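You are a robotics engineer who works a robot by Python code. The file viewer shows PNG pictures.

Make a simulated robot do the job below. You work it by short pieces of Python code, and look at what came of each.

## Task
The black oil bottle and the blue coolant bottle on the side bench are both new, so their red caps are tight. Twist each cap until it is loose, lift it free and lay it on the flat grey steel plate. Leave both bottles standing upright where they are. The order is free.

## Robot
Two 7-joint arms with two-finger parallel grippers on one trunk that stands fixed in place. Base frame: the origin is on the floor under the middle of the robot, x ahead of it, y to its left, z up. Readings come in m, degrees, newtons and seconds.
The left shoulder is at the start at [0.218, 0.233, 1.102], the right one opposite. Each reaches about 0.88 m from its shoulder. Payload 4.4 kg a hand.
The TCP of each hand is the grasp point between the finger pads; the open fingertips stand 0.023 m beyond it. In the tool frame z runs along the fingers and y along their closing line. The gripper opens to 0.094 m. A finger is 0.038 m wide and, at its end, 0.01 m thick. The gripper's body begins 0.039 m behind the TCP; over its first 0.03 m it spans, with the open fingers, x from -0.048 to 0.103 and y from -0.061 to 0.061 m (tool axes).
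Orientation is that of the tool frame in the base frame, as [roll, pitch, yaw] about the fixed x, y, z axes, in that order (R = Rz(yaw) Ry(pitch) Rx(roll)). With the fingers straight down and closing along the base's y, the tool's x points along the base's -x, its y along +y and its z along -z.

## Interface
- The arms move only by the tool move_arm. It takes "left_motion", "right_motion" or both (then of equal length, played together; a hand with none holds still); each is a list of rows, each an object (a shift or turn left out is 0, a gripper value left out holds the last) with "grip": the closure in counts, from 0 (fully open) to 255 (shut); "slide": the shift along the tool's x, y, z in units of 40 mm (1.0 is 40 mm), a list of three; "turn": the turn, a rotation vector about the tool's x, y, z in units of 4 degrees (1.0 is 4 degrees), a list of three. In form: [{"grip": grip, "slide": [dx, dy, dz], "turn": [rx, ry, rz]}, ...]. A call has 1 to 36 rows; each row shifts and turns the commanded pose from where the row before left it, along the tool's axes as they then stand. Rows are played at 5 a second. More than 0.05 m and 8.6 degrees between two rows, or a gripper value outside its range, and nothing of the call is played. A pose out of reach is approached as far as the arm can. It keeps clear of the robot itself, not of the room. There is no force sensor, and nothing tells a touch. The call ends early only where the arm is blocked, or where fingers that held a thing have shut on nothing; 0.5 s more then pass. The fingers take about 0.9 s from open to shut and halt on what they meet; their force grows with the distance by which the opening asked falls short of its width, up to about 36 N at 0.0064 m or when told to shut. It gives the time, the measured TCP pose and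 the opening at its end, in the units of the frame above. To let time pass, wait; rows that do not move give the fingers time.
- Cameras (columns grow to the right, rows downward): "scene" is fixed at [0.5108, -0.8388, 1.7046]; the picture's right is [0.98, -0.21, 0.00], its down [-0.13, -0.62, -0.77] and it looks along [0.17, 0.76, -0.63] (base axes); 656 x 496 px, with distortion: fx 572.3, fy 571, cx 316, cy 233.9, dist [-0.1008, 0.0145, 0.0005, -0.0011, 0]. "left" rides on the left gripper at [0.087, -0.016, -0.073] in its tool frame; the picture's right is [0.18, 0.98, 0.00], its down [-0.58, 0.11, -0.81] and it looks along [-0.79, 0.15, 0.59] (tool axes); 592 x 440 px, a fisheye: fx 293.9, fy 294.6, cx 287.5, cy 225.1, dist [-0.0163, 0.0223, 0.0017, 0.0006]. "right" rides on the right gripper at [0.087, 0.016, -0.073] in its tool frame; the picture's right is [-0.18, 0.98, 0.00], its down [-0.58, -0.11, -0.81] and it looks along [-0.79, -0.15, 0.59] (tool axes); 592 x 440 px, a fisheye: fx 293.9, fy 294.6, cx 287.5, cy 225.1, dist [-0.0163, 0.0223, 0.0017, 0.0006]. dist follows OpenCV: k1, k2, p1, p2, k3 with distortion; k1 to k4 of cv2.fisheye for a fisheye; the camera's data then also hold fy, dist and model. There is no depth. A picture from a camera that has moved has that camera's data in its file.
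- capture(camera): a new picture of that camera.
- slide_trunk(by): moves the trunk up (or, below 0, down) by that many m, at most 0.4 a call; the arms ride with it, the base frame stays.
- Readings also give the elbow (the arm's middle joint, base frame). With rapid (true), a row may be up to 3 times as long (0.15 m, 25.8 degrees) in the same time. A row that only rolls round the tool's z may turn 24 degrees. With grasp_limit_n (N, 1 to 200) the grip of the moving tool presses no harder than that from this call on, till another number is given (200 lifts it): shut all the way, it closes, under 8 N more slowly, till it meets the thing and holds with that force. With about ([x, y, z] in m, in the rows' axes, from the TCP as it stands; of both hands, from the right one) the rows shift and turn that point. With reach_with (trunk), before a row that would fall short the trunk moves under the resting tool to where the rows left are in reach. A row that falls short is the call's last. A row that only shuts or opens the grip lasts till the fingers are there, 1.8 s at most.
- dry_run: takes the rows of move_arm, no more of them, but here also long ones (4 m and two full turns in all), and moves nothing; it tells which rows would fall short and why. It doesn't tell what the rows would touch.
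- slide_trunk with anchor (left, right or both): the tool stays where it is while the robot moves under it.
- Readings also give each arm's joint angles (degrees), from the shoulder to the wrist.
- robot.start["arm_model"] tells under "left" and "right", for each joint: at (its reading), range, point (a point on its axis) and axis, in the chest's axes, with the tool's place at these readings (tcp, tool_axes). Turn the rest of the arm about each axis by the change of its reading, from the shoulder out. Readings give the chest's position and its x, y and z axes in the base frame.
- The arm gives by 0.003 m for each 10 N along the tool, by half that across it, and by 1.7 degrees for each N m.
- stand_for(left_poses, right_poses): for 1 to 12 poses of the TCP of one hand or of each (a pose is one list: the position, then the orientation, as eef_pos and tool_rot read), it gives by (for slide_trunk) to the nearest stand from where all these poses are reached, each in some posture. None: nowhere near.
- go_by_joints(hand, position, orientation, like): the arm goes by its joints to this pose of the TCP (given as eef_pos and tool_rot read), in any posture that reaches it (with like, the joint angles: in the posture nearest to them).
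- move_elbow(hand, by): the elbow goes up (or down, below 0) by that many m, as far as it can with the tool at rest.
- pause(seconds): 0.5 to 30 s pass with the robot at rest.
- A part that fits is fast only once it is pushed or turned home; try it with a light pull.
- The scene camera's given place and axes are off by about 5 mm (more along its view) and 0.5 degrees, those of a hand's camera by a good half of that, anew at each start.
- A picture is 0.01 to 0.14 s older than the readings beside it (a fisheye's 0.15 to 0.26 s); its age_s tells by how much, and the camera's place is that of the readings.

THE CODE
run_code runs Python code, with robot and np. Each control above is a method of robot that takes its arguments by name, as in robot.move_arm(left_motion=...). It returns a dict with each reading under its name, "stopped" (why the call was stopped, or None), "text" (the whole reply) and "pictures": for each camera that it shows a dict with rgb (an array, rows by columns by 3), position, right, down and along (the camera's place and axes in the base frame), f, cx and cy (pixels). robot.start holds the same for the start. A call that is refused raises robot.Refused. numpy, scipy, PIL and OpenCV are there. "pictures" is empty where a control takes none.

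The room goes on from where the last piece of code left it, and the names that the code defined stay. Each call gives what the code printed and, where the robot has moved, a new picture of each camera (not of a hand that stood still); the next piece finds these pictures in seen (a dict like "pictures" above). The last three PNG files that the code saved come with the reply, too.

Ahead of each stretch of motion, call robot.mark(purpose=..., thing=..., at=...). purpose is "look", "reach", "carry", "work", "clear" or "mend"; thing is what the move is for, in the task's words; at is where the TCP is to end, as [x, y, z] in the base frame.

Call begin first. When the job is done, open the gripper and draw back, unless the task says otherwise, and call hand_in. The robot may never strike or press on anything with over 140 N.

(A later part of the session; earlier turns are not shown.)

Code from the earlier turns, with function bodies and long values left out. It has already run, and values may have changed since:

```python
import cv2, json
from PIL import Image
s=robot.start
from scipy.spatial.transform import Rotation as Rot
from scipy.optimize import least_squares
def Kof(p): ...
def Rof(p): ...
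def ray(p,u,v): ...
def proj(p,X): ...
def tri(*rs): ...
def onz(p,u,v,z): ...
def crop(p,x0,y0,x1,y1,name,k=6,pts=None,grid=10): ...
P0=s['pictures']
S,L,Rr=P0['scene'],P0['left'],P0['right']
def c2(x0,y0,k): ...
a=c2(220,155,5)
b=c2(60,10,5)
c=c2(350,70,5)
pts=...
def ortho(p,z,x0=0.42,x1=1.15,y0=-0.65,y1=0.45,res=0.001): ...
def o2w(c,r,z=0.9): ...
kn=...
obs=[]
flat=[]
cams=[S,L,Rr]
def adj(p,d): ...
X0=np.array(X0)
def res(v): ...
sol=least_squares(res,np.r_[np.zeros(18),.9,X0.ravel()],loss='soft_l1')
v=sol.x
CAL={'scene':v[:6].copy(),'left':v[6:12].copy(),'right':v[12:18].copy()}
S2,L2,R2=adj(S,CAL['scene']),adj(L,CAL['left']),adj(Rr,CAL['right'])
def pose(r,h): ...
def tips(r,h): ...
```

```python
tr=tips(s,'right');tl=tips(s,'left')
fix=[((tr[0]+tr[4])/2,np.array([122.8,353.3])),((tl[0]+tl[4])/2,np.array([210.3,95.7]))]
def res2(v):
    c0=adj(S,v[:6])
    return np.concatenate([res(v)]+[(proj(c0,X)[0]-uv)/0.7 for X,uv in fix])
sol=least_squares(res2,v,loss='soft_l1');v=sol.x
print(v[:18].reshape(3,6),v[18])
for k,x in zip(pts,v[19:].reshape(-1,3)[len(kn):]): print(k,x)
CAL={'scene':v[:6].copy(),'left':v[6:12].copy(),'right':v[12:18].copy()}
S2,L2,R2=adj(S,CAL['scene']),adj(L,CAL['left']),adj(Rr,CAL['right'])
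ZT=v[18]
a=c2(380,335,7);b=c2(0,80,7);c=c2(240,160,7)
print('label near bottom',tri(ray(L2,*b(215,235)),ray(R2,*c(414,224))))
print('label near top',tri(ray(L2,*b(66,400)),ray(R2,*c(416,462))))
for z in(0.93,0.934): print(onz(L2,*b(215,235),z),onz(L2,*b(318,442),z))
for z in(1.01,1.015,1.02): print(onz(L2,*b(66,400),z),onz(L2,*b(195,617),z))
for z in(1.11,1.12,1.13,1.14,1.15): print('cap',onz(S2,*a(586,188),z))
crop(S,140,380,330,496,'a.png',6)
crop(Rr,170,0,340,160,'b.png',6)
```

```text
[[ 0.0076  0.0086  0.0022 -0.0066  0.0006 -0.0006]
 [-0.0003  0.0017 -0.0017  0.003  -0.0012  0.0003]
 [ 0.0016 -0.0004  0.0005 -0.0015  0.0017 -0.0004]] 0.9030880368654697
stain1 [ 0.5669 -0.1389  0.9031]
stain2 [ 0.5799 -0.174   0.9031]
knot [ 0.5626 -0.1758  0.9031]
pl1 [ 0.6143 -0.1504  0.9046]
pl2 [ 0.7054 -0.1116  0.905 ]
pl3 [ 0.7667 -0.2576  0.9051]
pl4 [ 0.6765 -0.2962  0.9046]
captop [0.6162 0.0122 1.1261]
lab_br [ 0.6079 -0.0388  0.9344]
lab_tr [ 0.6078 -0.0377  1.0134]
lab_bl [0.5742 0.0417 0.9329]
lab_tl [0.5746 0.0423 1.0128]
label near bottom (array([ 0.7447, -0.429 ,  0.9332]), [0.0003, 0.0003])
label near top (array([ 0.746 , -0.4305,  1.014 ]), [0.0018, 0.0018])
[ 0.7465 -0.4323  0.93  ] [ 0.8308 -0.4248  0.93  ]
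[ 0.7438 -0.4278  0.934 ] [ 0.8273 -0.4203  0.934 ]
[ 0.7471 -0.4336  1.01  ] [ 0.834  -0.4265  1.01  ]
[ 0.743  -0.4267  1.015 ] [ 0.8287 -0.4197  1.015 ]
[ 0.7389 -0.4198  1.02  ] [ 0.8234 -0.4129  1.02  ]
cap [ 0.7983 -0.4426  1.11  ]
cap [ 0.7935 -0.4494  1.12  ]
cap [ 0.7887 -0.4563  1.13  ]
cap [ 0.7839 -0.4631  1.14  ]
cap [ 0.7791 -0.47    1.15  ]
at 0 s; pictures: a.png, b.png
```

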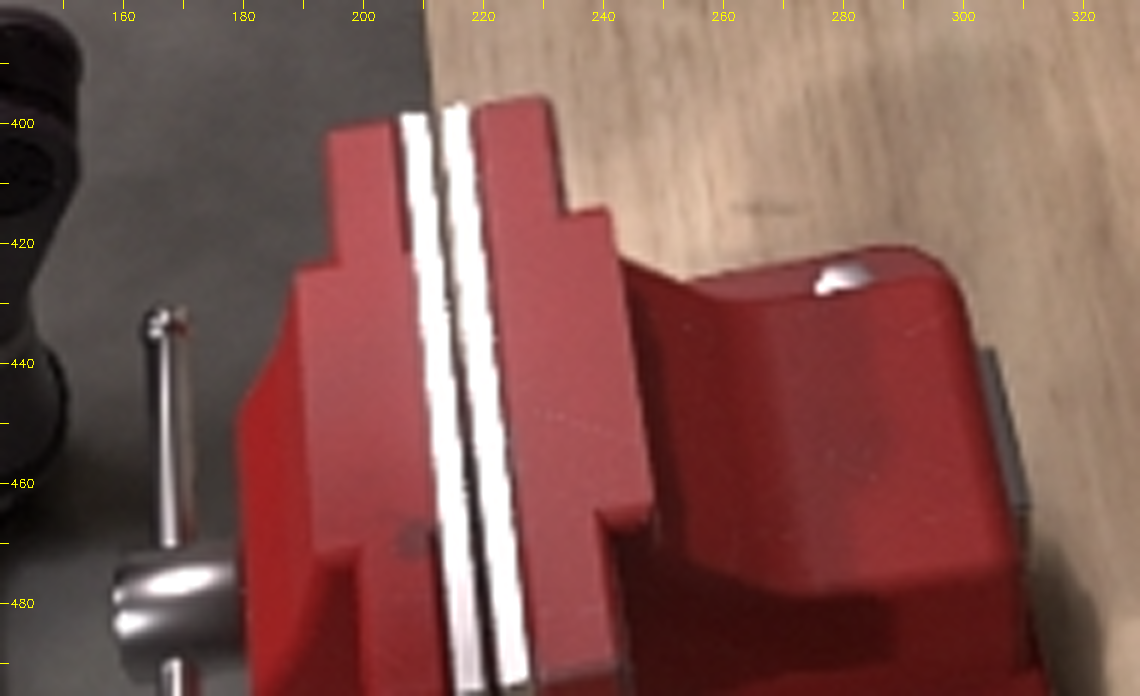

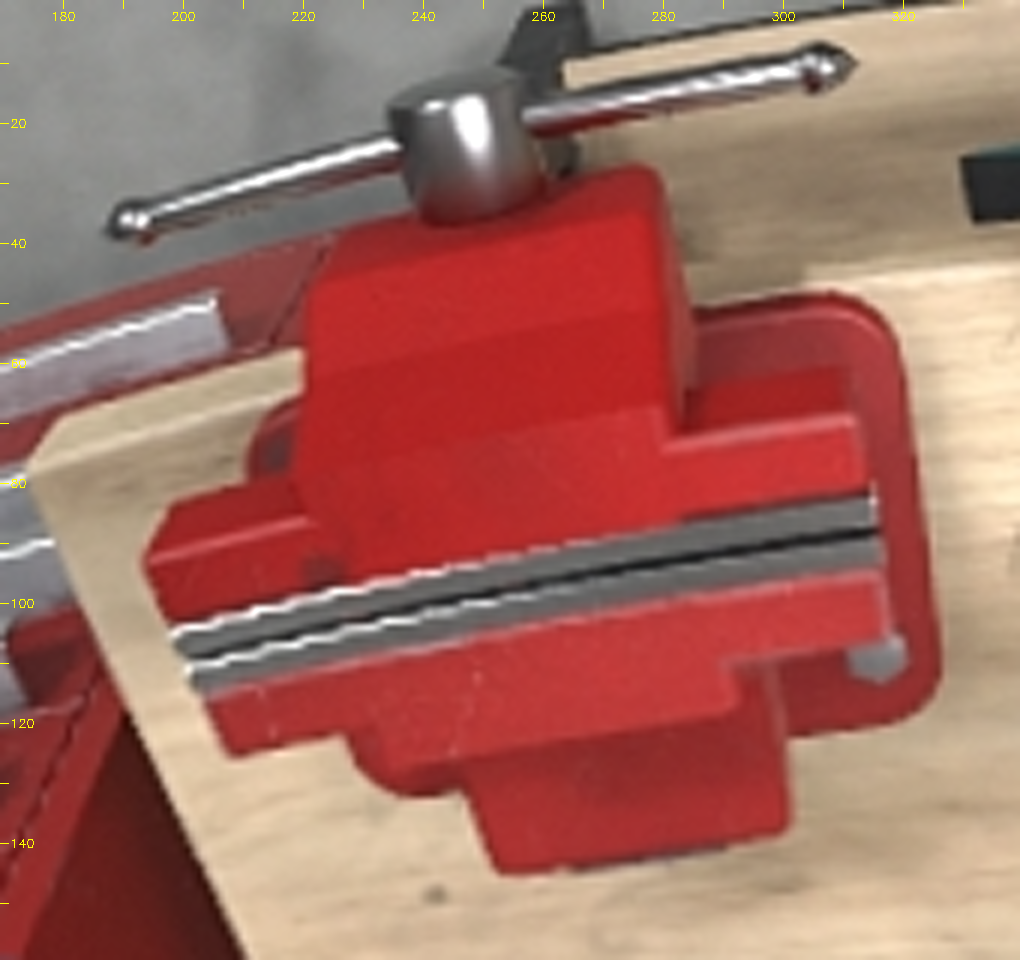

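```python
a=c2(140,380,6);b=c2(170,0,6)
print('jaw +y',tri(ray(S2,*a(436,108)),ray(R2,*b(880,531))))
print('jaw -y',tri(ray(S2,*a(492,688)),ray(R2,*b(183,660))))
print('step',tri(ray(S2,*a(608,208)),ray(R2,*b(737,708))))
print('anvil',tri(ray(S2,*a(945,275)),ray(R2,*b(790,828))))
print('handle',tri(ray(S2,*a(166,322)),ray(R2,*b(826,66))))
def Rtool(yaw,pitch,camup=True):
    # z axis heading yaw, pitched down; y horizontal
    y_,p_=np.radians([yaw,pitch])
    z=np.array([np.cos(y_)*np.cos(p_),np.sin(y_)*np.cos(p_),-np.sin(p_)])
    y=np.array([np.sin(y_),-np.cos(y_),0])*(1 if camup else -1)
    return np.stack([np.cross(y,z),y,z],1)
def Rdown(xyaw):
    t=np.radians(xyaw);x=np.array([np.cos(t),np.sin(t),0]);z=np.array([0,0,-1.])
    return np.stack([x,np.cross(z,x),z],1)
def eul(R): return list(map(float,Rot.from_matrix(R).as_euler('xyz',degrees=True)))
def P6(p,R): return list(map(float,p))+eul(R)
import time
t=time.time()
for yaw in(5,-5,-15,-25,-35,-50):
  for pitch in(1,15):
    for up in(True,False):
        r=robot.stand_for(left_poses=[P6([0.75,-0.455,1.03],Rtool(yaw,pitch,up))])
        print(yaw,pitch,up,r.get('by'),r['text'][:150])
print(time.time()-t)
```

```text
jaw +y (array([ 0.4757, -0.3686,  1.0258]), [0.0, 0.0])
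jaw -y (array([ 0.4749, -0.5097,  1.0257]), [0.0, 0.0])
step (array([ 0.5115, -0.4026,  1.0257]), [0.0004, 0.0004])
anvil (array([ 0.587 , -0.4009,  0.9689]), [0.0002, 0.0002])
handle (array([ 0.4008, -0.3628,  0.9485]), [0.0002, 0.0002])
5 1 True None by: None
5 1 False None by: None
5 15 True None by: None
5 15 False None by: None
-5 1 True None by: None
-5 1 False None by: None
-5 15 True None by: None
-5 15 False None by: None
-15 1 True None by: None
-15 1 False None by: None
-15 15 True None by: None
-15 15 False None by: None
-25 1 True None by: None
-25 1 False None by: None
-25 15 True None by: None
-25 15 False None by: None
-35 1 True None by: None
-35 1 False None by: None
-35 15 True None by: None
-35 15 False None by: None
-50 1 True None by: None
-50 1 False None by: None
-50 15 True None by: None
-50 15 False None by: None
1.6697611808776855
at 0 s; pictures: scene
```

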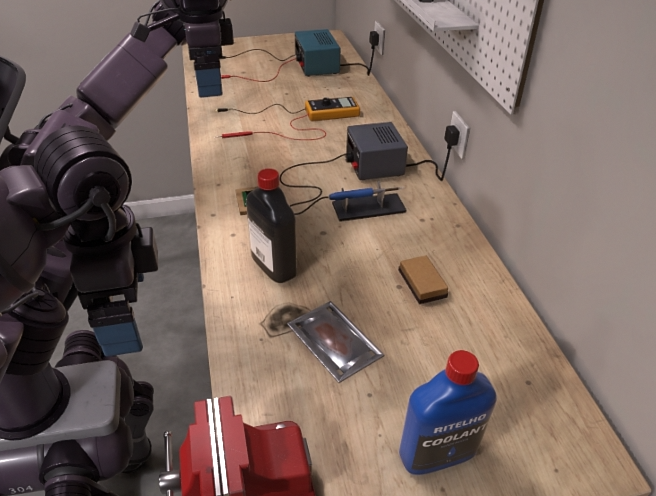

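```python
AM=s['arm_model']
CH=(np.array(s['chest position']),np.array(s['chest axes']).T)
def rodr(a,t):
    K=np.array([[0,-a[2],a[1]],[a[2],0,-a[0]],[-a[1],a[0],0]]);return np.eye(3)+np.sin(t)*K+(1-np.cos(t))*K@K
MD={h:dict(at=np.array(AM[h]['at']),pt=np.array(AM[h]['point']),ax=np.array(AM[h]['axis'])/np.linalg.norm(AM[h]['axis'],axis=1)[:,None],rg=np.array(AM[h]['range']),tcp=np.array(AM[h]['tcp']),T=np.array(AM[h]['tool_axes']).T) for h in AM}
def fk(h,q,ch=None):
    m=MD[h];ch=ch or CH;R=ch[1].copy();t=ch[0].copy();P=[];A=[]
    for i in range(7):
        P.append(R@m['pt'][i]+t);A.append(R@m['ax'][i])
        Ri=rodr(m['ax'][i],np.radians(q[i]-m['at'][i]))
        t=t+R@(m['pt'][i]-Ri@m['pt'][i]);R=R@Ri
    return R@m['tcp']+t,R@m['T'],np.array(P),np.array(A)
for h in AM:
    p,R,P,A=fk(h,s[h+'_joint angles']);print(p,eul(R));print(P)
for z,Rf,name in((1.03,lambda d:Rtool(d,1,True),'side'),(1.115,lambda d:Rdown(90),'down'),(1.115,lambda d:Rtool(d,45,True),'45')):
  for x in(0.45,0.55,0.65,0.75,0.82):
    lo,hi=0.1,-0.6;by=None
    for i in range(7):
        y=(lo+hi)/2;d=np.degrees(np.arctan2(y-.233,x-.22))
        r=robot.stand_for(left_poses=[P6([x,y,z],Rf(d))])
        if r['by'] is None: hi=y
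        else: lo=y;by=r['by']
    print(name,x,round(lo,3),by)
print(r)
```

```text
[0.5325 0.0913 1.3006] [179.97531956561423, 0.05034340981824104, 179.9957709710269]
[[0.1878 0.1711 1.0747]
 [0.218  0.233  1.1015]
 [0.2995 0.289  1.155 ]
 [0.4956 0.3941 1.297 ]
 [0.5235 0.3038 1.3626]
 [0.5324 0.0913 1.4626]
 [0.5324 0.0913 1.4076]]
[ 0.404  -0.3893  1.2592] [179.94138101195298, -0.02983924340495948, 179.9242908426955]
[[ 0.1877 -0.1705  1.0747]
 [ 0.2165 -0.2384  1.0793]
 [ 0.1733 -0.3204  1.143 ]
 [ 0.0978 -0.5097  1.3107]
 [ 0.1971 -0.4844  1.3631]
 [ 0.4041 -0.3896  1.4212]
 [ 0.4041 -0.3895  1.3661]]
side 0.45 -0.43 0.1
side 0.55 -0.436 0.1
side 0.65 -0.414 0.0
side 0.75 -0.387 0.0
side 0.82 -0.354 0.0
down 0.45 -0.288 0.2
down 0.55 -0.288 0.0
down 0.65 -0.261 0.0
down 0.75 -0.163 0.0
down 0.82 -0.042 0.0
45 0.45 -0.398 0.2
45 0.55 -0.409 0.0
45 0.65 -0.387 0.0
45 0.75 -0.338 0.0
45 0.82 -0.272 0.0
{'stopped': None, 'text': 'by: None', 'by': None, 'pictures': {}}
at 0 s; pictures: scene
```

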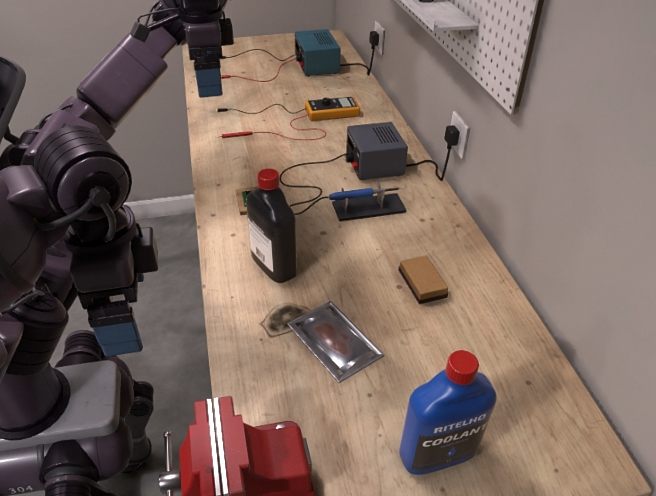

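```python
from scipy.spatial import ConvexHull
def cal(p,n): return adj(p,CAL[n])
def redcontour(p,near,k=4,thr=0.56):
    im=cv2.resize(p['rgb'],None,fx=k,fy=k,interpolation=cv2.INTER_CUBIC).astype(float)
    m=((im[...,0]/(im.sum(2)+1)>thr)&(im[...,0]>55)).astype(np.uint8)
    m=cv2.morphologyEx(m,cv2.MORPH_CLOSE,np.ones((9,9)))
    cs,_=cv2.findContours(m,cv2.RETR_EXTERNAL,cv2.CHAIN_APPROX_NONE)
    cs=[(c[:,0]+.5)/k-.5 for c in cs if len(c)>100]
    return min(cs,key=lambda c:np.linalg.norm(c.mean(0)-near))
def cyl(x,y,zt,r,h,n=48):
    t=np.linspace(0,2*np.pi,n,endpoint=False)
    ring=lambda rr,z:np.stack([x+rr*np.cos(t),y+rr*np.sin(t),np.full(n,z)],1)
    return np.vstack([ring(r-.0015,zt),ring(r,zt-.0015),ring(r,zt-h)])
def hulld(uv,c):
    e=ConvexHull(uv).equations; return (c@e[:,:2].T+e[:,2]).max(1)
cb=[.616,.012,1.115]
views=[(p,redcontour(p,proj(p,cb)[0])[::4]) for p in(S2,L2,R2)]
f=least_squares(lambda w:np.concatenate([hulld(proj(p,cyl(*w)),c) for p,c in views]),[.616,.012,1.126,.019,.025],loss='soft_l1',x_scale=.01)
print(f.x,np.sqrt(np.mean(f.fun**2))); capK=f.x
cB=redcontour(S2,proj(S2,[.79,-.453,1.115])[0])[::4]
for zt in(1.116,1.126,1.136):
    f=least_squares(lambda w:hulld(proj(S2,cyl(w[0],w[1],zt,w[2],w[3])),cB),[.79,-.453,.019,.025],loss='soft_l1',x_scale=.01);print(zt,f.x)
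def body(x,y,yaw,a=.057,b=.027,rc=.014,zs=(0.908,0.98,1.055)):
    o=[]
    for z in zs:
        for sx,sy,t0 in((1,1,0),(-1,1,90),(-1,-1,180),(1,-1,270)):
            for t in np.radians(np.linspace(t0,t0+90,7)): o.append([sx*(a-rc)+rc*np.cos(t),sy*(b-rc)+rc*np.sin(t),z])
    return np.array(o)@Rot.from_euler('z',yaw,degrees=True).as_matrix().T+[x,y,0]
B=np.vstack([body(capK[0],capK[1],-67.4),body(.790,-.454,5.1),cyl(*capK)])
def crop(p,x0,y0,x1,y1,name,k=6,pts=None,grid=10,rad=2):
    im=cv2.resize(p['rgb'][y0:y1,x0:x1],None,fx=k,fy=k,interpolation=cv2.INTER_CUBIC).copy()
    if grid:
        for x in range((x0//grid+1)*grid,x1,grid):
            X=int((x-x0+.5)*k); cv2.line(im,(X,0),(X,8),(255,255,0),1)
            if x%(2*grid)==0: cv2.putText(im,str(x),(X-12,20),0,0.4,(255,255,0),1)
        for y in range((y0//grid+1)*grid,y1,grid):
            Y=int((y-y0+.5)*k); cv2.line(im,(0,Y),(8,Y),(255,255,0),1)
            if y%(2*grid)==0: cv2.putText(im,str(y),(10,Y+4),0,0.4,(255,255,0),1)
    if pts is not None:
        for u,v_ in pts:
            if abs(u)<5e3 and abs(v_)<5e3: cv2.circle(im,(int((u-x0+.5)*k),int((v_-y0+.5)*k)),rad,(0,255,0),-1)
    if name: Image.fromarray(im).save(name)
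    return im
crop(S2,230,160,510,490,'a.png',4,proj(S2,B))
crop(L2,0,10,290,200,'b.png',4,proj(L2,B))
crop(R2,250,80,592,290,'c.png',4,proj(R2,B))
```

```text
[0.6161 0.0116 1.1264 0.0183 0.0211] 1.7288663937837103
1.116 [ 0.7958 -0.4458  0.0182  0.0231]
1.126 [ 0.791  -0.4527  0.0178  0.0228]
1.136 [ 0.7863 -0.4595  0.0175  0.0224]
at 0 s; pictures: a.png, b.png, c.png
```

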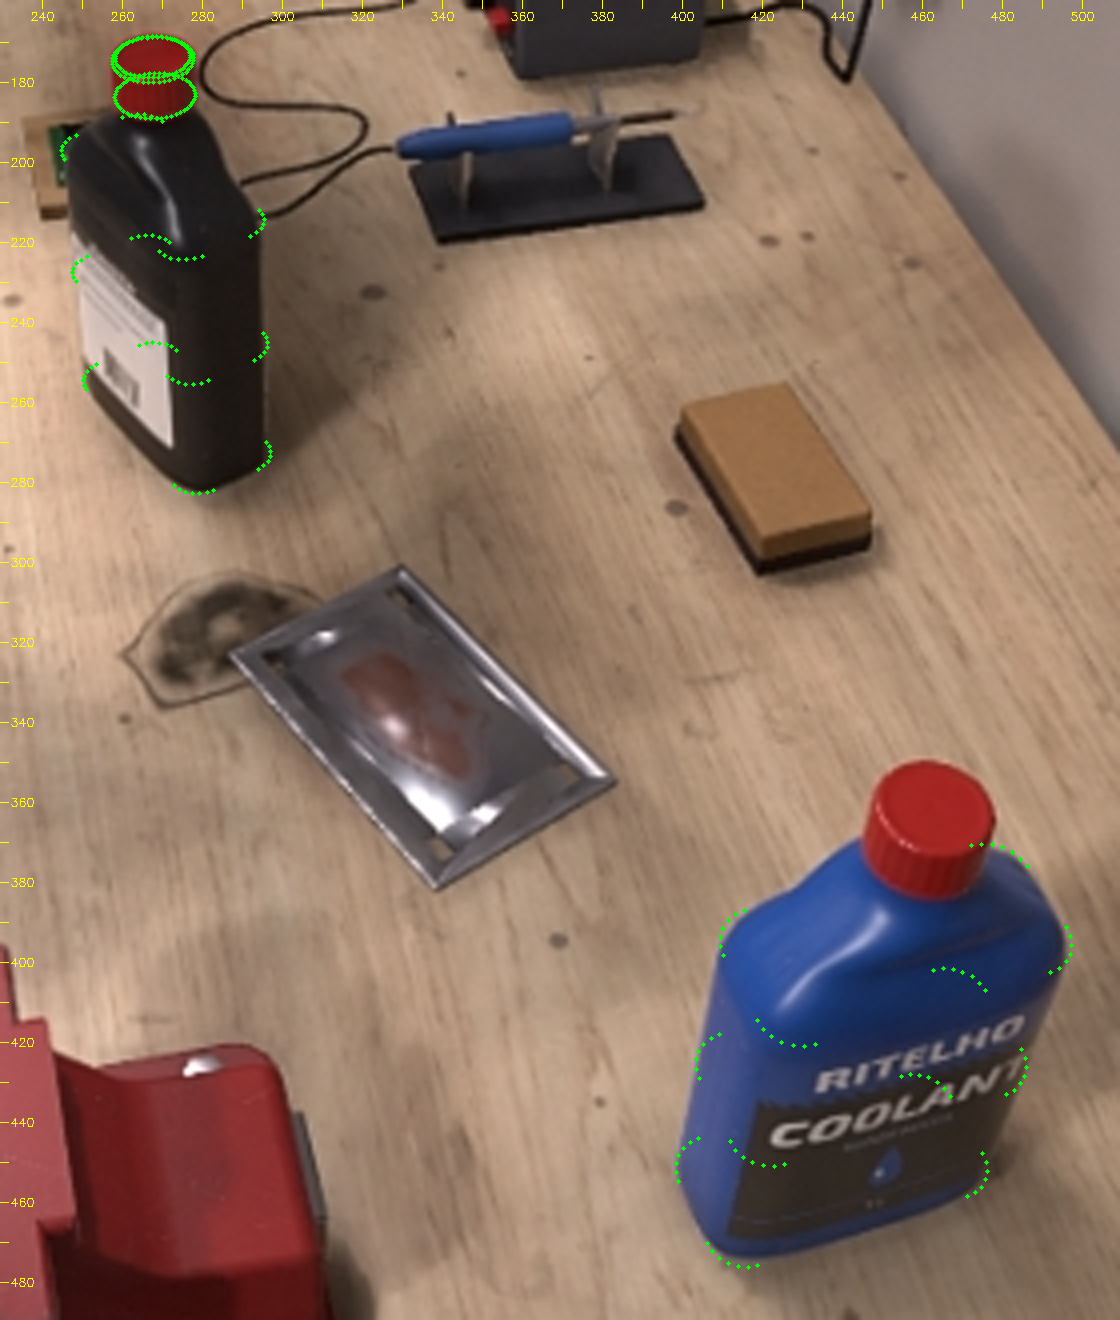

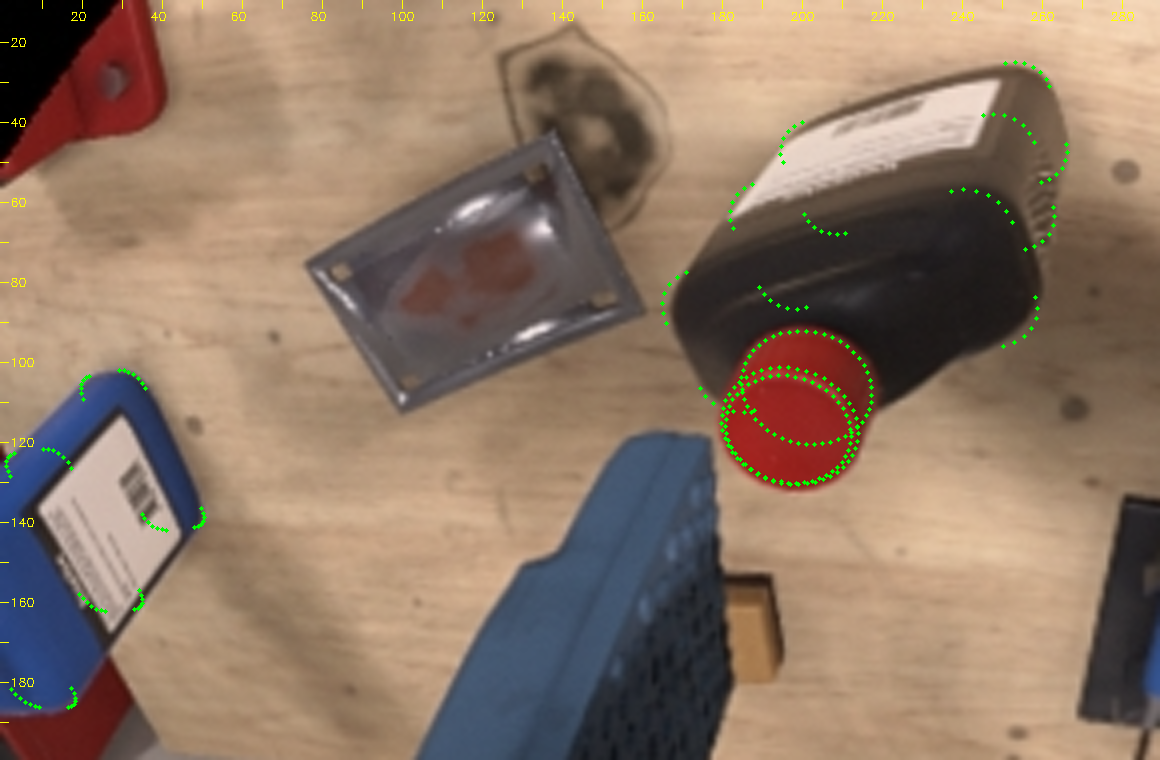

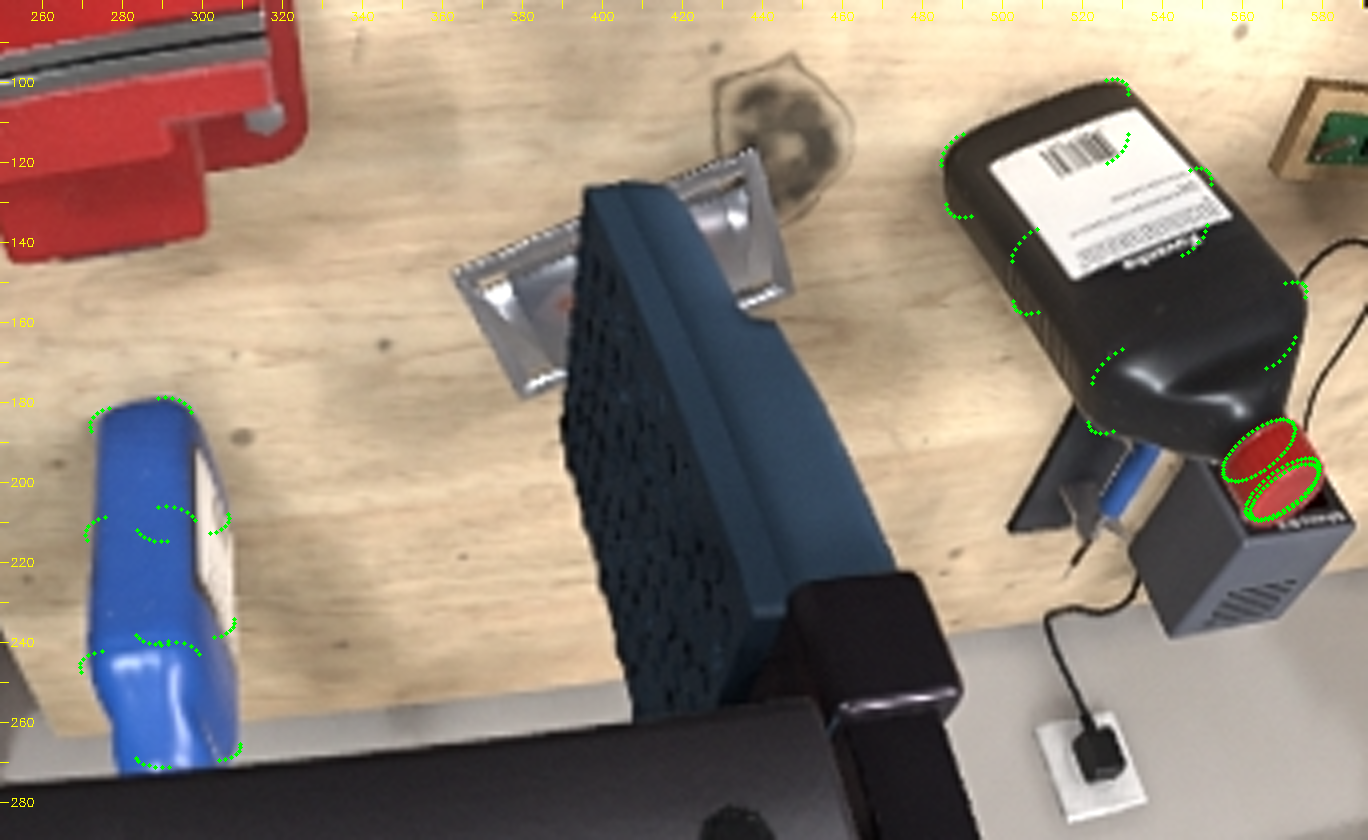

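```python
from scipy.spatial.transform import Slerp, RotationSpline
from scipy.interpolate import CubicSpline, PchipInterpolator
def ik(h,p,R,q0,ch=None,w=0.002):
    m=MD[h];lo,hi=m['rg'].T;q0=np.clip(q0,lo+.01,hi-.01)
    def f(q):
        pp,RR,_,_=fk(h,q,ch)
        return np.r_[(pp-p)*5,Rot.from_matrix(RR@R.T).as_rotvec(),w*np.radians(q-q0)]
    r=least_squares(f,q0,bounds=(lo,hi),max_nfev=60)
    return r.x,np.linalg.norm(r.fun[:6])
def to_rows(start,poses,grips=None):
    p,R=start;rows=[]
    for i,(p2,R2_) in enumerate(poses):
        row={'slide':list(map(float,R.T@(p2-p)/.04)),'turn':list(map(float,np.degrees(Rot.from_matrix(R.T@R2_).as_rotvec())/4))}
        if grips is not None and grips[i] is not None: row['grip']=int(grips[i])
        rows.append(row);p,R=p2,R2_
    return rows
def bez(P,t):
    P=[np.array(x,float) for x in P]
    while len(P)>1: P=[(1-t)*x+t*y for x,y in zip(P[:-1],P[1:])]
    return P[0]
def ease(n,ramp=3):
    w=np.array([min(1,(i+1)/(ramp+1),(n-i)/(ramp+1)) for i in range(n)]);return np.cumsum(w)/w.sum()
def rmax(rows): return round(max(np.linalg.norm(r.get('slide',[0]))*.04 for r in rows),4),round(max(np.linalg.norm(r.get('turn',[0]))*4 for r in rows),2)
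def sim(h,q,poses,every=4,ch=None):
    q=np.array(q,float)
    for i,(p,R) in enumerate(poses):
        q,e=ik(h,p,R,q,ch)
        if i%every==every-1 or i==len(poses)-1: print(i,q.round(0),round(e,4),'elbow',fk(h,q,ch)[2][3].round(3))
    return q
yawK=-67.4;uK=np.array([np.cos(np.radians(yawK)),np.sin(np.radians(yawK)),0]);cK=np.array([.6161,.0120,0])
pl0,Rl0=pose(s,'left');pr0,Rr0=pose(s,'right')
for up in(True,False):
  for pitch in(15,30):
    g=cK-uK*.035+[0,0,0.99 if up else 1.02];Rg=Rtool(yawK,pitch,up);pre=g-Rg[:,2]*.08
    y0=-180 if up else 0
    ps=[(bez([pl0,pl0+[0,.06,-.05],pre-Rg[:,2]*.06,pre],t),Rtool(y0+(yawK-y0)*t,90+(pitch-90)*t,up)) for t in ease(22)]
    ps+=[(pre+(g-pre)*t,Rg) for t in(.33,.66,1)]
    rows=to_rows((pl0,Rl0),ps);print(up,pitch,rmax(rows))
    sim('left',s['left_joint angles'],ps)
    print(robot.dry_run(left_motion=rows))
```

```text
True 15 (np.float64(0.0272), np.float64(7.12))
3 [147.  67. -64. 105. -42. 111. -80.] 0.0 elbow [0.488 0.423 1.281]
7 [139.  78. -68. 112. -36.  96. -65.] 0.0 elbow [0.464 0.482 1.239]
11 [128.  89. -72. 122. -34.  72. -58.] 0.0 elbow [0.419 0.536 1.198]
15 [116.  96. -77. 132. -34.  40. -56.] 0.0 elbow [0.378 0.567 1.173]
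19 [114.  96. -89. 140. -39.   2. -52.] 0.0 elbow [0.379 0.568 1.162]
23 [ 125.   84. -103.  138.  -31.  -14.  -59.] 0.0 elbow [0.449 0.523 1.17 ]
24 [ 126.   78. -104.  136.  -29.  -17.  -60.] 0.0 elbow [0.475 0.5   1.17 ]
{'stopped': None, 'text': 'every row is in reach', 'every row is in reach': '', 'pictures': {}}
True 30 (np.float64(0.0272), np.float64(6.71))
3 [148.  67. -63. 105. -44. 112. -80.] 0.0 elbow [0.487 0.422 1.283]
7 [141.  76. -68. 112. -39.  98. -64.] 0.0 elbow [0.467 0.474 1.248]
11 [132.  86. -72. 121. -40.  77. -51.] 0.0 elbow [0.433 0.521 1.212]
15 [124.  93. -77. 130. -46.  49. -39.] 0.0 elbow [0.399 0.551 1.188]
19 [122.  94. -85. 139. -81.  22.  -1.] 0.0 elbow [0.394 0.557 1.179]
23 [ 114.   83.  -80.  137. -117.   23.   34.] 0.0 elbow [0.453 0.526 1.143]
24 [ 111.   78.  -78.  135. -123.   26.   38.] 0.0 elbow [0.476 0.509 1.125]
{'stopped': None, 'text': 'every row is in reach', 'every row is in reach': '', 'pictures': {}}
False 15 (np.float64(0.0272), np.float64(5.31))
3 [ 146.   68.  -57.  112.  -58.  111. -102.] 0.0 elbow [0.487 0.426 1.279]
7 [ 136.   78.  -52.  128.  -72.   97. -116.] 0.0 elbow [0.46  0.488 1.235]
11 [ 121.   91.  -50.  142.  -87.   71. -129.] 0.0 elbow [0.405 0.547 1.191]
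15 [  68.   58.    0.  144. -105.   83. -154.] 0.0302 elbow [0.444 0.497 0.927]
19 [  56.   61.   -5.  142. -104.   52. -172.] 0.0 elbow [0.386 0.528 0.905]
23 [  67.   64.  -24.  137. -113.   39. -166.] 0.0 elbow [0.428 0.518 0.941]
24 [  70.   59.  -28.  135. -117.   41. -165.] 0.0 elbow [0.447 0.493 0.925]
{'stopped': None, 'text': 'left hand would fall short: row 15, 16, 17 (row 15: joint 4 at its end (1 is at the shoulder); short by 0.016 m and 5.0 degrees; another posture of the arm reaches the last pose; with reach_with the robot looks for a place from which the rows are in reach)', 'left hand would fall short': 'row 15, 16, 17 (row 15: joint 4 at its end (1 is at the shoulder); short by 0.016 m and 5.0 degrees; another posture of the arm reaches the last pose; with reach_with the robot looks for a place from which the rows are in reach)', 'pictures': {}}
False 30 (np.float64(0.0272), np.float64(4.75))
3 [ 146.   67.  -57.  111.  -57.  112. -102.] 0.0 elbow [0.489 0.423 1.28 ]
7 [ 137.   76.  -52.  125.  -68.  100. -117.] 0.0 elbow [0.47  0.476 1.24 ]
11 [ 124.   85.  -49.  136.  -79.   81. -131.] 0.0 elbow [0.436 0.525 1.197]
15 [ 110.   92.  -50.  142.  -90.   56. -145.] 0.0 elbow [0.401 0.556 1.165]
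19 [  99.   91.  -52.  141.  -93.   35. -161.] 0.0 elbow [0.398 0.564 1.137]
23 [  97.   80.  -54.  137. -105.   35. -156.] 0.0 elbow [0.453 0.531 1.094]
24 [  97.   75.  -56.  135. -111.   37. -154.] 0.0 elbow [0.475 0.512 1.076]
{'stopped': None, 'text': 'every row is in reach', 'every row is in reach': '', 'pictures': {}}
at 0 s; pictures: scene
```

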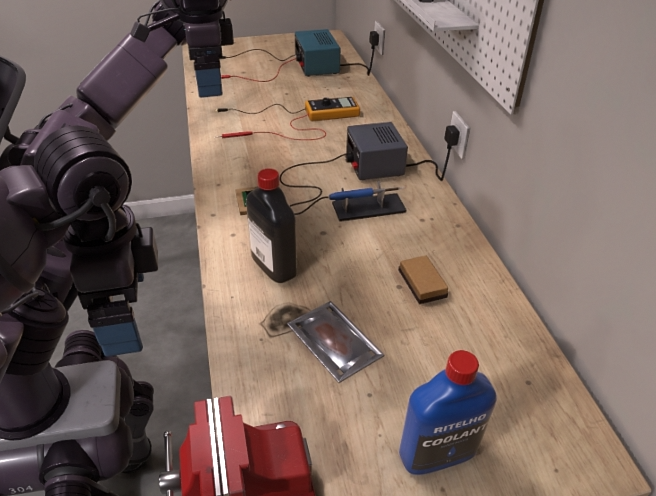

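```python
from scipy.spatial import cKDTree
def boxpts(x0,x1,y0,y1,z0,z1,d=.012):
    g=np.meshgrid(*[np.linspace(a_,b_,max(2,int(abs(b_-a_)/d)+1)) for a_,b_ in((x0,x1),(y0,y1),(z0,z1))]);return np.stack([x.ravel() for x in g],1)
HAND=np.vstack([boxpts(-.019,.019,.047,.06,-.039,.023),boxpts(-.019,.019,-.06,-.047,-.039,.023),boxpts(-.048,.11,-.061,.061,-.12,-.039),boxpts(-.06,.06,-.06,.06,-.22,-.12)])
def handpts(p,R): return HAND@R.T+p
def mind(A,B): return round(float(cKDTree(A).query(B)[0].min()),3)
BK=np.vstack([body(cK[0],cK[1],yawK,zs=np.arange(.905,1.07,.015)),cyl(*capK)])
pitchL=12
gL=cK-uK*.028+[0,0,0.988];RgL=Rtool(yawK,pitchL,True);preL=gL-RgL[:,2]*.085
n=22
psL=[(bez([pl0,pl0+[0,.06,-.06],preL-RgL[:,2]*.04+[0,0,.02],preL],t),Rtool(-180+(yawK+180)*t,90+(pitchL-90)*t,True)) for t in ease(n)]
hov=cK+[0,0,1.185]
for xy in(120,):
    psR=[(bez([pr0,pr0+[.08,.12,0],hov+[-.02,-.05,.06],hov],t),Rdown(180+(xy-180)*t)) for t in ease(n)]
    q=sim('right',s['right_joint angles'],psR+[(cK+[0,0,1.128],Rdown(xy))])
print([mind(handpts(*a_),handpts(*b_)) for a_,b_ in zip(psL,psR)])
print([mind(handpts(*a_),BK) for a_ in psL]);print([mind(handpts(*a_),BK) for a_ in psR])
print(robot.dry_run(left_motion=to_rows((pl0,Rl0),psL),right_motion=to_rows((pr0,Rr0),psR))['text'])
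rows=to_rows((pr0,Rr0),psR+[(cK+[0,0,1.128],Rdown(xy))])
rl=to_rows((pl0,Rl0),psL+[(gL,RgL)])
print(robot.dry_run(left_motion=rl+[{}]*12,right_motion=rows+[{'turn':[0,0,3]}]*12)['text'])
print(robot.dry_run(left_motion=rl+[{}]*13,right_motion=rows+[{'turn':[0,0,-7]}]*13)['text'])
```

```text
3 [ 72. 147.  -8. 119. 149. -98.  37.] 0.0 elbow [ 0.132 -0.487  1.347]
7 [ 45. 147.  19. 114. 151. -91.  61.] 0.0 elbow [ 0.221 -0.453  1.382]
11 [  7. 147.  62. 104. 141. -93.  93.] 0.0 elbow [ 0.355 -0.425  1.359]
15 [-19. 147.  90. 104. 128. -89. 117.] 0.273 elbow [ 0.426 -0.426  1.3  ]
19 [-23. 147.  90. 107. 124. -78. 130.] 0.4874 elbow [ 0.436 -0.427  1.288]
22 [-29. 147.  90. 111. 119. -72. 134.] 0.4935 elbow [ 0.45  -0.431  1.265]
[0.352, 0.342, 0.325, 0.3, 0.275, 0.25, 0.225, 0.202, 0.181, 0.163, 0.148, 0.134, 0.12, 0.109, 0.103, 0.101, 0.101, 0.102, 0.103, 0.103, 0.103, 0.102]
[0.157, 0.152, 0.143, 0.13, 0.116, 0.103, 0.091, 0.081, 0.074, 0.067, 0.056, 0.045, 0.035, 0.027, 0.026, 0.03, 0.033, 0.035, 0.037, 0.039, 0.04, 0.04]
[0.375, 0.364, 0.347, 0.324, 0.3, 0.277, 0.252, 0.226, 0.2, 0.174, 0.15, 0.126, 0.106, 0.089, 0.078, 0.071, 0.064, 0.057, 0.052, 0.049, 0.048, 0.047]
right hand would fall short: row 13, 14, 15, 16, 17, 18, 19, 20, 21 (row 13: joint 2 at its end (1 is at the shoulder); short by 0.008 m and 1.0 degrees; another posture of the arm reaches the last pose; with reach_with the robot looks for a place from which the rows are in reach)
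right hand would fall short: row 13, 14, 15, 16, 17, 18, 19, 20, 21, 22, 23, 24, 25, 26, 27, 28, 29, 30, 31, 32, 33, 34, 35 (row 13: joint 2 at its end (1 is at the shoulder); short by 0.008 m and 1.0 degrees; another posture of the arm reaches the last pose; with reach_with the robot looks for a place from which the rows are in reach)
right hand would fall short: row 13, 14, 15, 16, 17, 18, 19, 20, 21, 22, 23, 24, 25, 26, 27, 28, 29, 30, 31, 32, 33, 34, 35, 36 (row 13: joint 2 at its end (1 is at the shoulder); short by 0.008 m and 1.0 degrees; another posture of the arm reaches the last pose; with reach_with the robot looks for a place from which the rows are in reach)
at 0 s; pictures: scene
```

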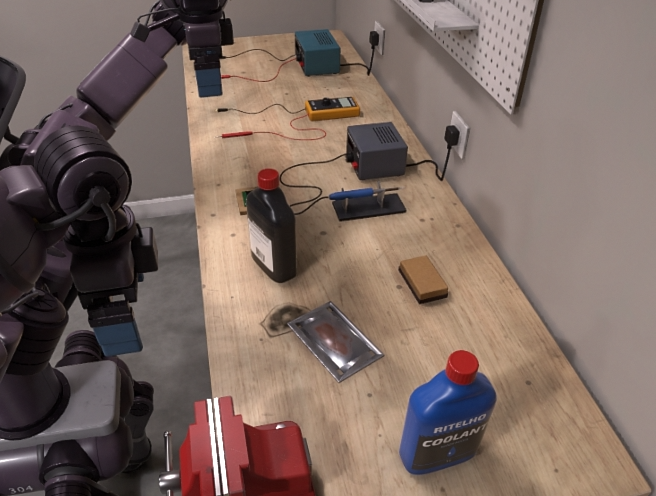

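```python
qr0=np.array(s['right_joint angles'])
for xy in(120,90,60,30):
    q,e=ik('right',hov,Rdown(xy),np.array([145,60,-60,90,125,-100,100.]))
    print(xy,q.round(0),round(e,4),fk('right',q)[2][3])
q,e=ik('right',hov,Rdown(120),np.array([145,60,-60,90,125,-100,100.]))
for t in np.linspace(0,1,11):
    p,R,P,A=fk('right',qr0+(q-qr0)*t);print(round(t,1),p.round(3),R[:,2].round(2),P[3].round(3))
for c1 in([.2,0,0],[.25,.05,-.03],[.15,.05,-.05]):
    ps=[(bez([pr0,pr0+c1,hov+[.02,-.12,.03],hov],t),Rdown(180+(120-180)*t)) for t in ease(n)]
    sim('right',qr0,ps)
    print(robot.dry_run(left_motion=to_rows((pl0,Rl0),psL),right_motion=to_rows((pr0,Rr0),ps))['text'])
```

```text
120 [147.  50. -76.  96. 119. -99. 142.] 0.0 [ 0.5385 -0.3191  1.2773]
90 [150.  51. -81.  96. 121. -96. 170.] 0.0 [ 0.5289 -0.3197  1.2935]
60 [ 170.   47. -114.   91.  143.  -82.  172.] 0.2134 [ 0.4702 -0.2892  1.3755]
30 [ 170.   41. -126.   80.  159.  -84.  172.] 0.5973 [ 0.4784 -0.2533  1.3728]
0.0 [ 0.404 -0.389  1.259] [-0.  0. -1.] [ 0.098 -0.51   1.311]
0.1 [ 0.436 -0.402  1.244] [ 0.02  0.12 -0.99] [ 0.136 -0.549  1.275]
0.2 [ 0.473 -0.402  1.228] [ 0.02  0.23 -0.97] [ 0.185 -0.576  1.242]
0.3 [ 0.513 -0.386  1.214] [ 0.    0.3  -0.95] [ 0.241 -0.588  1.216]
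0.4 [ 0.552 -0.355  1.203] [-0.03  0.34 -0.94] [ 0.301 -0.585  1.198]
0.5 [ 0.587 -0.311  1.196] [-0.07  0.35 -0.93] [ 0.361 -0.569  1.191]
0.6 [ 0.614 -0.255  1.193] [-0.1   0.33 -0.94] [ 0.417 -0.538  1.193]
0.7 [ 0.63  -0.191  1.192] [-0.11  0.28 -0.95] [ 0.466 -0.496  1.205]
0.8 [ 0.636 -0.123  1.191] [-0.11  0.21 -0.97] [ 0.504 -0.444  1.224]
0.9 [ 0.631 -0.054  1.19 ] [-0.07  0.11 -0.99] [ 0.528 -0.384  1.25 ]
1.0 [0.616 0.012 1.185] [ 0.  0. -1.] [ 0.538 -0.319  1.277]
3 [ 67. 144. -10. 113. 144. -98.  32.] 0.0 elbow [ 0.157 -0.496  1.345]
7 [ 40. 147.  10. 104. 147. -90.  48.] 0.0 elbow [ 0.241 -0.453  1.38 ]
11 [ 13. 147.  43.  98. 141. -90.  77.] 0.0 elbow [ 0.337 -0.431  1.365]
15 [-23. 147.  90.  99. 124. -94. 111.] 0.1648 elbow [ 0.435 -0.427  1.288]
19 [-23. 147.  90. 106. 124. -78. 129.] 0.4637 elbow [ 0.437 -0.428  1.286]
21 [-23. 147.  90. 107. 124. -76. 132.] 0.5121 elbow [ 0.437 -0.428  1.285]
right hand would fall short: row 15, 16, 17, 18, 19, 20, 21 (row 15: joint 2 at its end (1 is at the shoulder); short by 0.025 m and 3.0 degrees; another posture of the arm reaches the last pose; with reach_with the robot looks for a place from which the rows are in reach)
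3 [ 62. 145.  -7. 113. 144. -95.  33.] 0.0 elbow [ 0.171 -0.489  1.354]
7 [ 33. 147.  17. 103. 146. -88.  51.] 0.0 elbow [ 0.269 -0.446  1.38 ]
11 [  4. 147.  53.  96. 137. -91.  80.] 0.0 elbow [ 0.366 -0.427  1.35 ]
15 [-23. 147.  90.  99. 124. -92. 111.] 0.1948 elbow [ 0.437 -0.428  1.286]
19 [-23. 147.  90. 106. 124. -78. 129.] 0.4648 elbow [ 0.437 -0.428  1.285]
21 [-23. 147.  90. 107. 124. -76. 132.] 0.5121 elbow [ 0.437 -0.428  1.285]
right hand would fall short: row 14, 15, 16, 17, 18, 19, 20, 21 (row 14: joint 2 at its end (1 is at the shoulder); short by 0.014 m and 1.0 degrees; another posture of the arm reaches the last pose; with reach_with the robot looks for a place from which the rows are in reach)
3 [ 70. 145. -12. 118. 145. -96.  34.] 0.0 elbow [ 0.145 -0.496  1.342]
7 [ 43. 147.  10. 112. 147. -86.  53.] 0.0 elbow [ 0.229 -0.455  1.38 ]
11 [ 14. 147.  44. 103. 142. -87.  80.] 0.0 elbow [ 0.335 -0.431  1.366]
15 [-23. 147.  90. 100. 125. -93. 112.] 0.1695 elbow [ 0.436 -0.427  1.288]
19 [-23. 147.  90. 106. 124. -78. 129.] 0.464 elbow [ 0.437 -0.428  1.285]
21 [-23. 147.  90. 107. 124. -76. 132.] 0.5121 elbow [ 0.437 -0.428  1.285]
right hand would fall short: row 15, 16, 17, 18, 19, 20, 21, 22 (row 15: joint 2 at its end (1 is at the shoulder); short by 0.025 m and 3.0 degrees; another posture of the arm reaches the last pose; with reach_with the robot looks for a place from which the rows are in reach)
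at 0 s; pictures: scene
```

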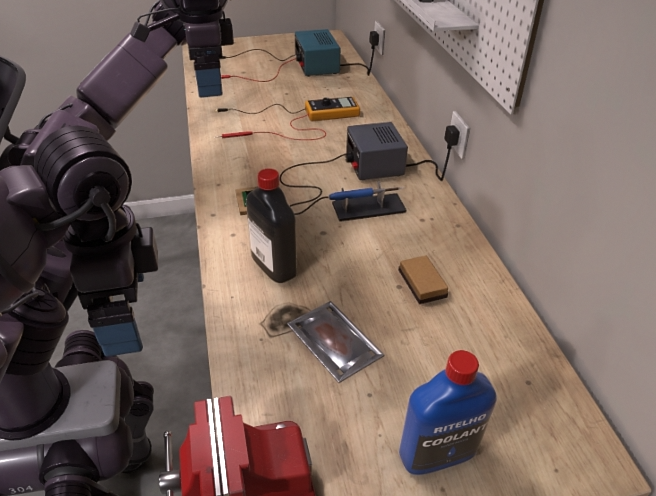

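```python
rows=to_rows((pl0,Rl0),psL)
d=robot.dry_run(left_motion=rows)['text'];print(d,rmax(rows))
assert d.startswith('every')
def show(r):
    print({k:v for k,v in r.items() if k not in('text','pictures')})
robot.mark(purpose='reach',thing='black oil bottle',at=list(map(float,preL)))
r=robot.move_arm(left_motion=rows);show(r)
print(preL,eul(RgL),list(r['pictures']))
```

```text
every row is in reach (np.float64(0.0202), np.float64(7.21))
{'stopped': None, 'time': 4.8, 'left_eef_pos': [0.5736, 0.1151, 1.0058], 'left_tool_rot': [-179.6, -77.8, -67.8], 'left_gripper_width': 0.094, 'left_joint angles': [100.2, 93.8, -77.7, 141.5, -35.8, -6.3, -58.3], 'left_elbow': [0.3824, 0.5706, 1.1361], 'right_eef_pos': [0.4034, -0.3889, 1.2589], 'right_tool_rot': [-180.0, 0.0, 180.0], 'right_gripper_width': 0.0943, 'right_joint angles': [86.1, 146.2, -21.3, 119.6, 144.7, -104.2, 24.7], 'right_elbow': [0.0954, -0.5092, 1.3104], "left joints allow a turn about the tool's z of": [150.0, -360.0], 'trunk travel left (down, up)': [-0.094, 0.294], 'chest position': [0.1696, -0.0003, 1.0856], 'chest axes': [[0.8428, 0.0, -0.5383], [0.0, 1.0, 0.0], [0.5383, 0.0, 0.8428]]}
[0.5734 0.1146 1.0057] [-179.99999999999994, -78.00000000000001, -67.40000000000005] []
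at 5 s; pictures: scene, left
```

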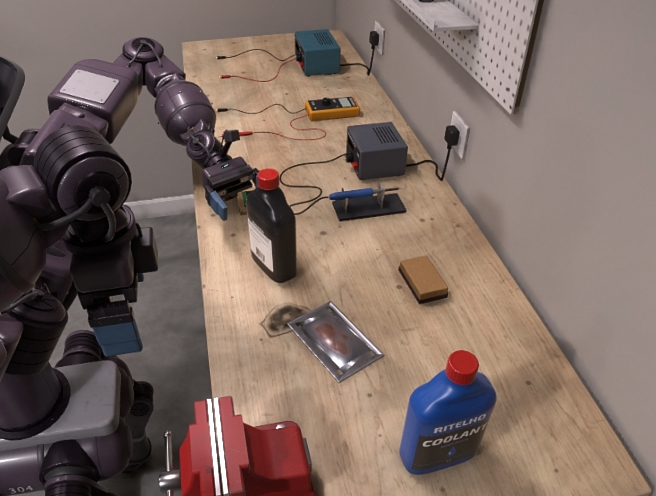

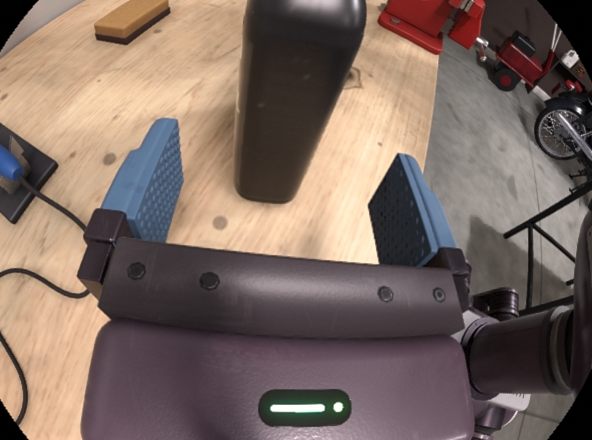

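```python
L1=dict(seen['left']);S1=dict(seen['scene']);r1=r
hov=cK+[0,0,1.19]
q,e=ik('right',hov,Rdown(102),np.array([145,55,-72,95,118,-100,155.]));print(q,e)
robot.mark(purpose='reach',thing='red cap of the black oil bottle',at=list(map(float,hov)))
r=robot.go_by_joints(hand='right',position=list(map(float,hov)),orientation=eul(Rdown(102)),like=list(map(float,q)));show(r)
p=cal(L1,'left')
crop(p,190,0,410,240,'a.png',4,proj(p,body(cK[0],cK[1],yawK,.056,.026,zs=(.906,.95,1.0,1.05))))
```

```text
[ 146.0969   49.7161  -74.1851   95.7899  118.1121 -100.7222  159.9663] 4.880316024138845e-07
{'stopped': None, 'time': 9.9, 'left_eef_pos': [0.5745, 0.1158, 1.0056], 'left_tool_rot': [-179.6, -77.8, -67.9], 'left_gripper_width': 0.094, 'left_joint angles': [100.1, 93.8, -77.6, 141.4, -35.9, -6.2, -58.2], 'left_elbow': [0.3861, 0.5716, 1.1358], 'right_eef_pos': [0.6167, 0.012, 1.19], 'right_tool_rot': [-180.0, -0.3, 101.9], 'right_gripper_width': 0.0943, 'right_joint angles': [144.4, 49.3, -72.1, 95.6, 117.0, -101.7, 160.6], 'right_elbow': [0.5421, -0.3176, 1.2646], 'trunk travel left (down, up)': [-0.094, 0.294], 'chest position': [0.1697, -0.0003, 1.0855], 'chest axes': [[0.8426, 0.0001, -0.5386], [-0.0001, 1.0, 0.0001], [0.5386, 0.0, 0.8426]]}
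at 10 s; pictures: scene, right, a.png
```

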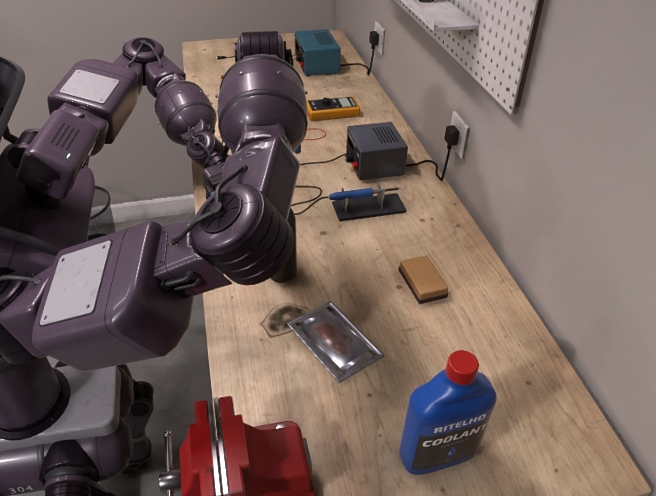

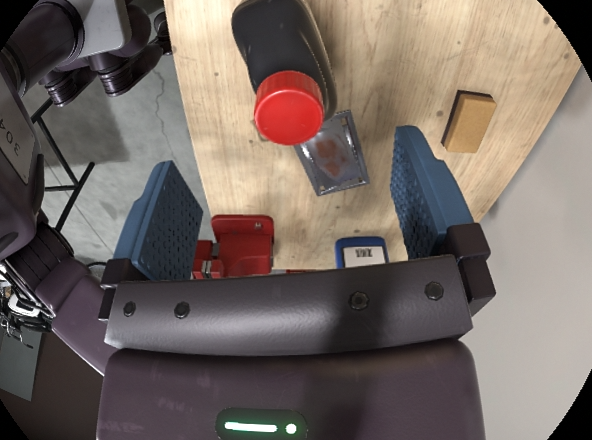

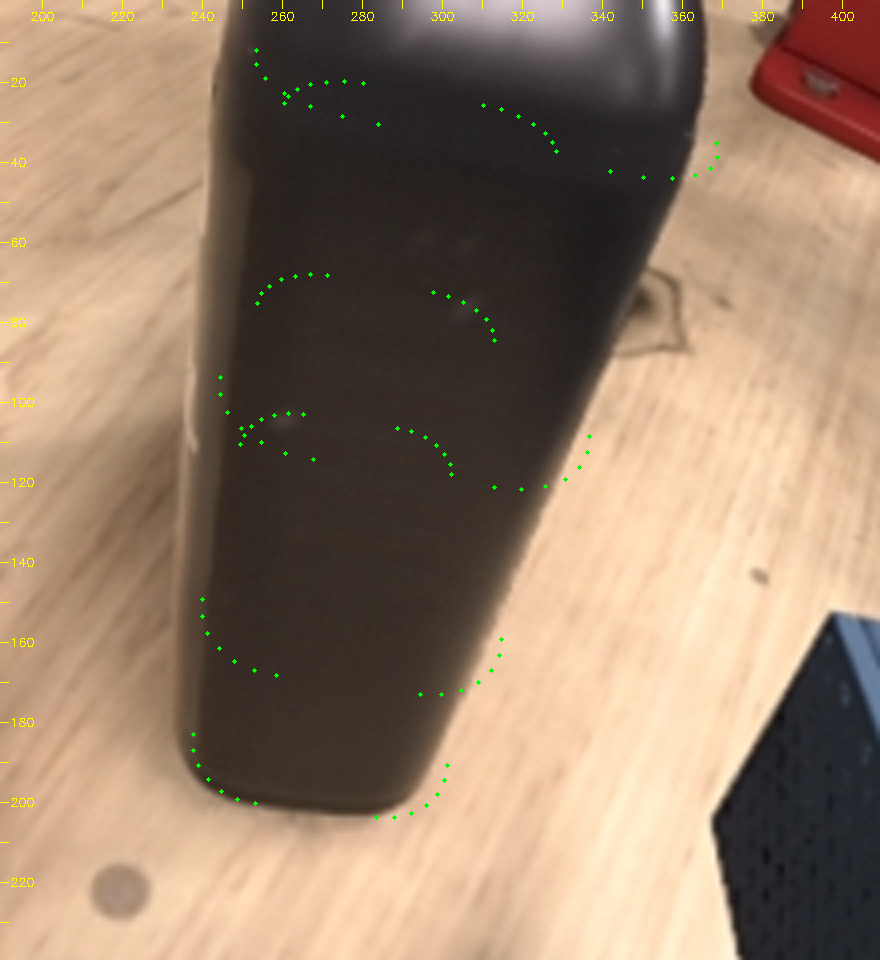

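```python
R1=dict(seen['right']);r2=r
for n_,p in zip('ab',(cal(L1,'left'),cal(R1,'right'))): Image.fromarray(ortho(p,ZT)).save(n_+'.png')
p=cal(R1,'right');crop(p,220,0,390,200,'c.png',5,proj(p,np.vstack([cyl(.6161,.012,1.127,.019,.023),body(cK[0],cK[1],yawK,.056,.026,zs=(.906,1.05))])))
```

```text
at 10 s; pictures: a.png, b.png, c.png
```

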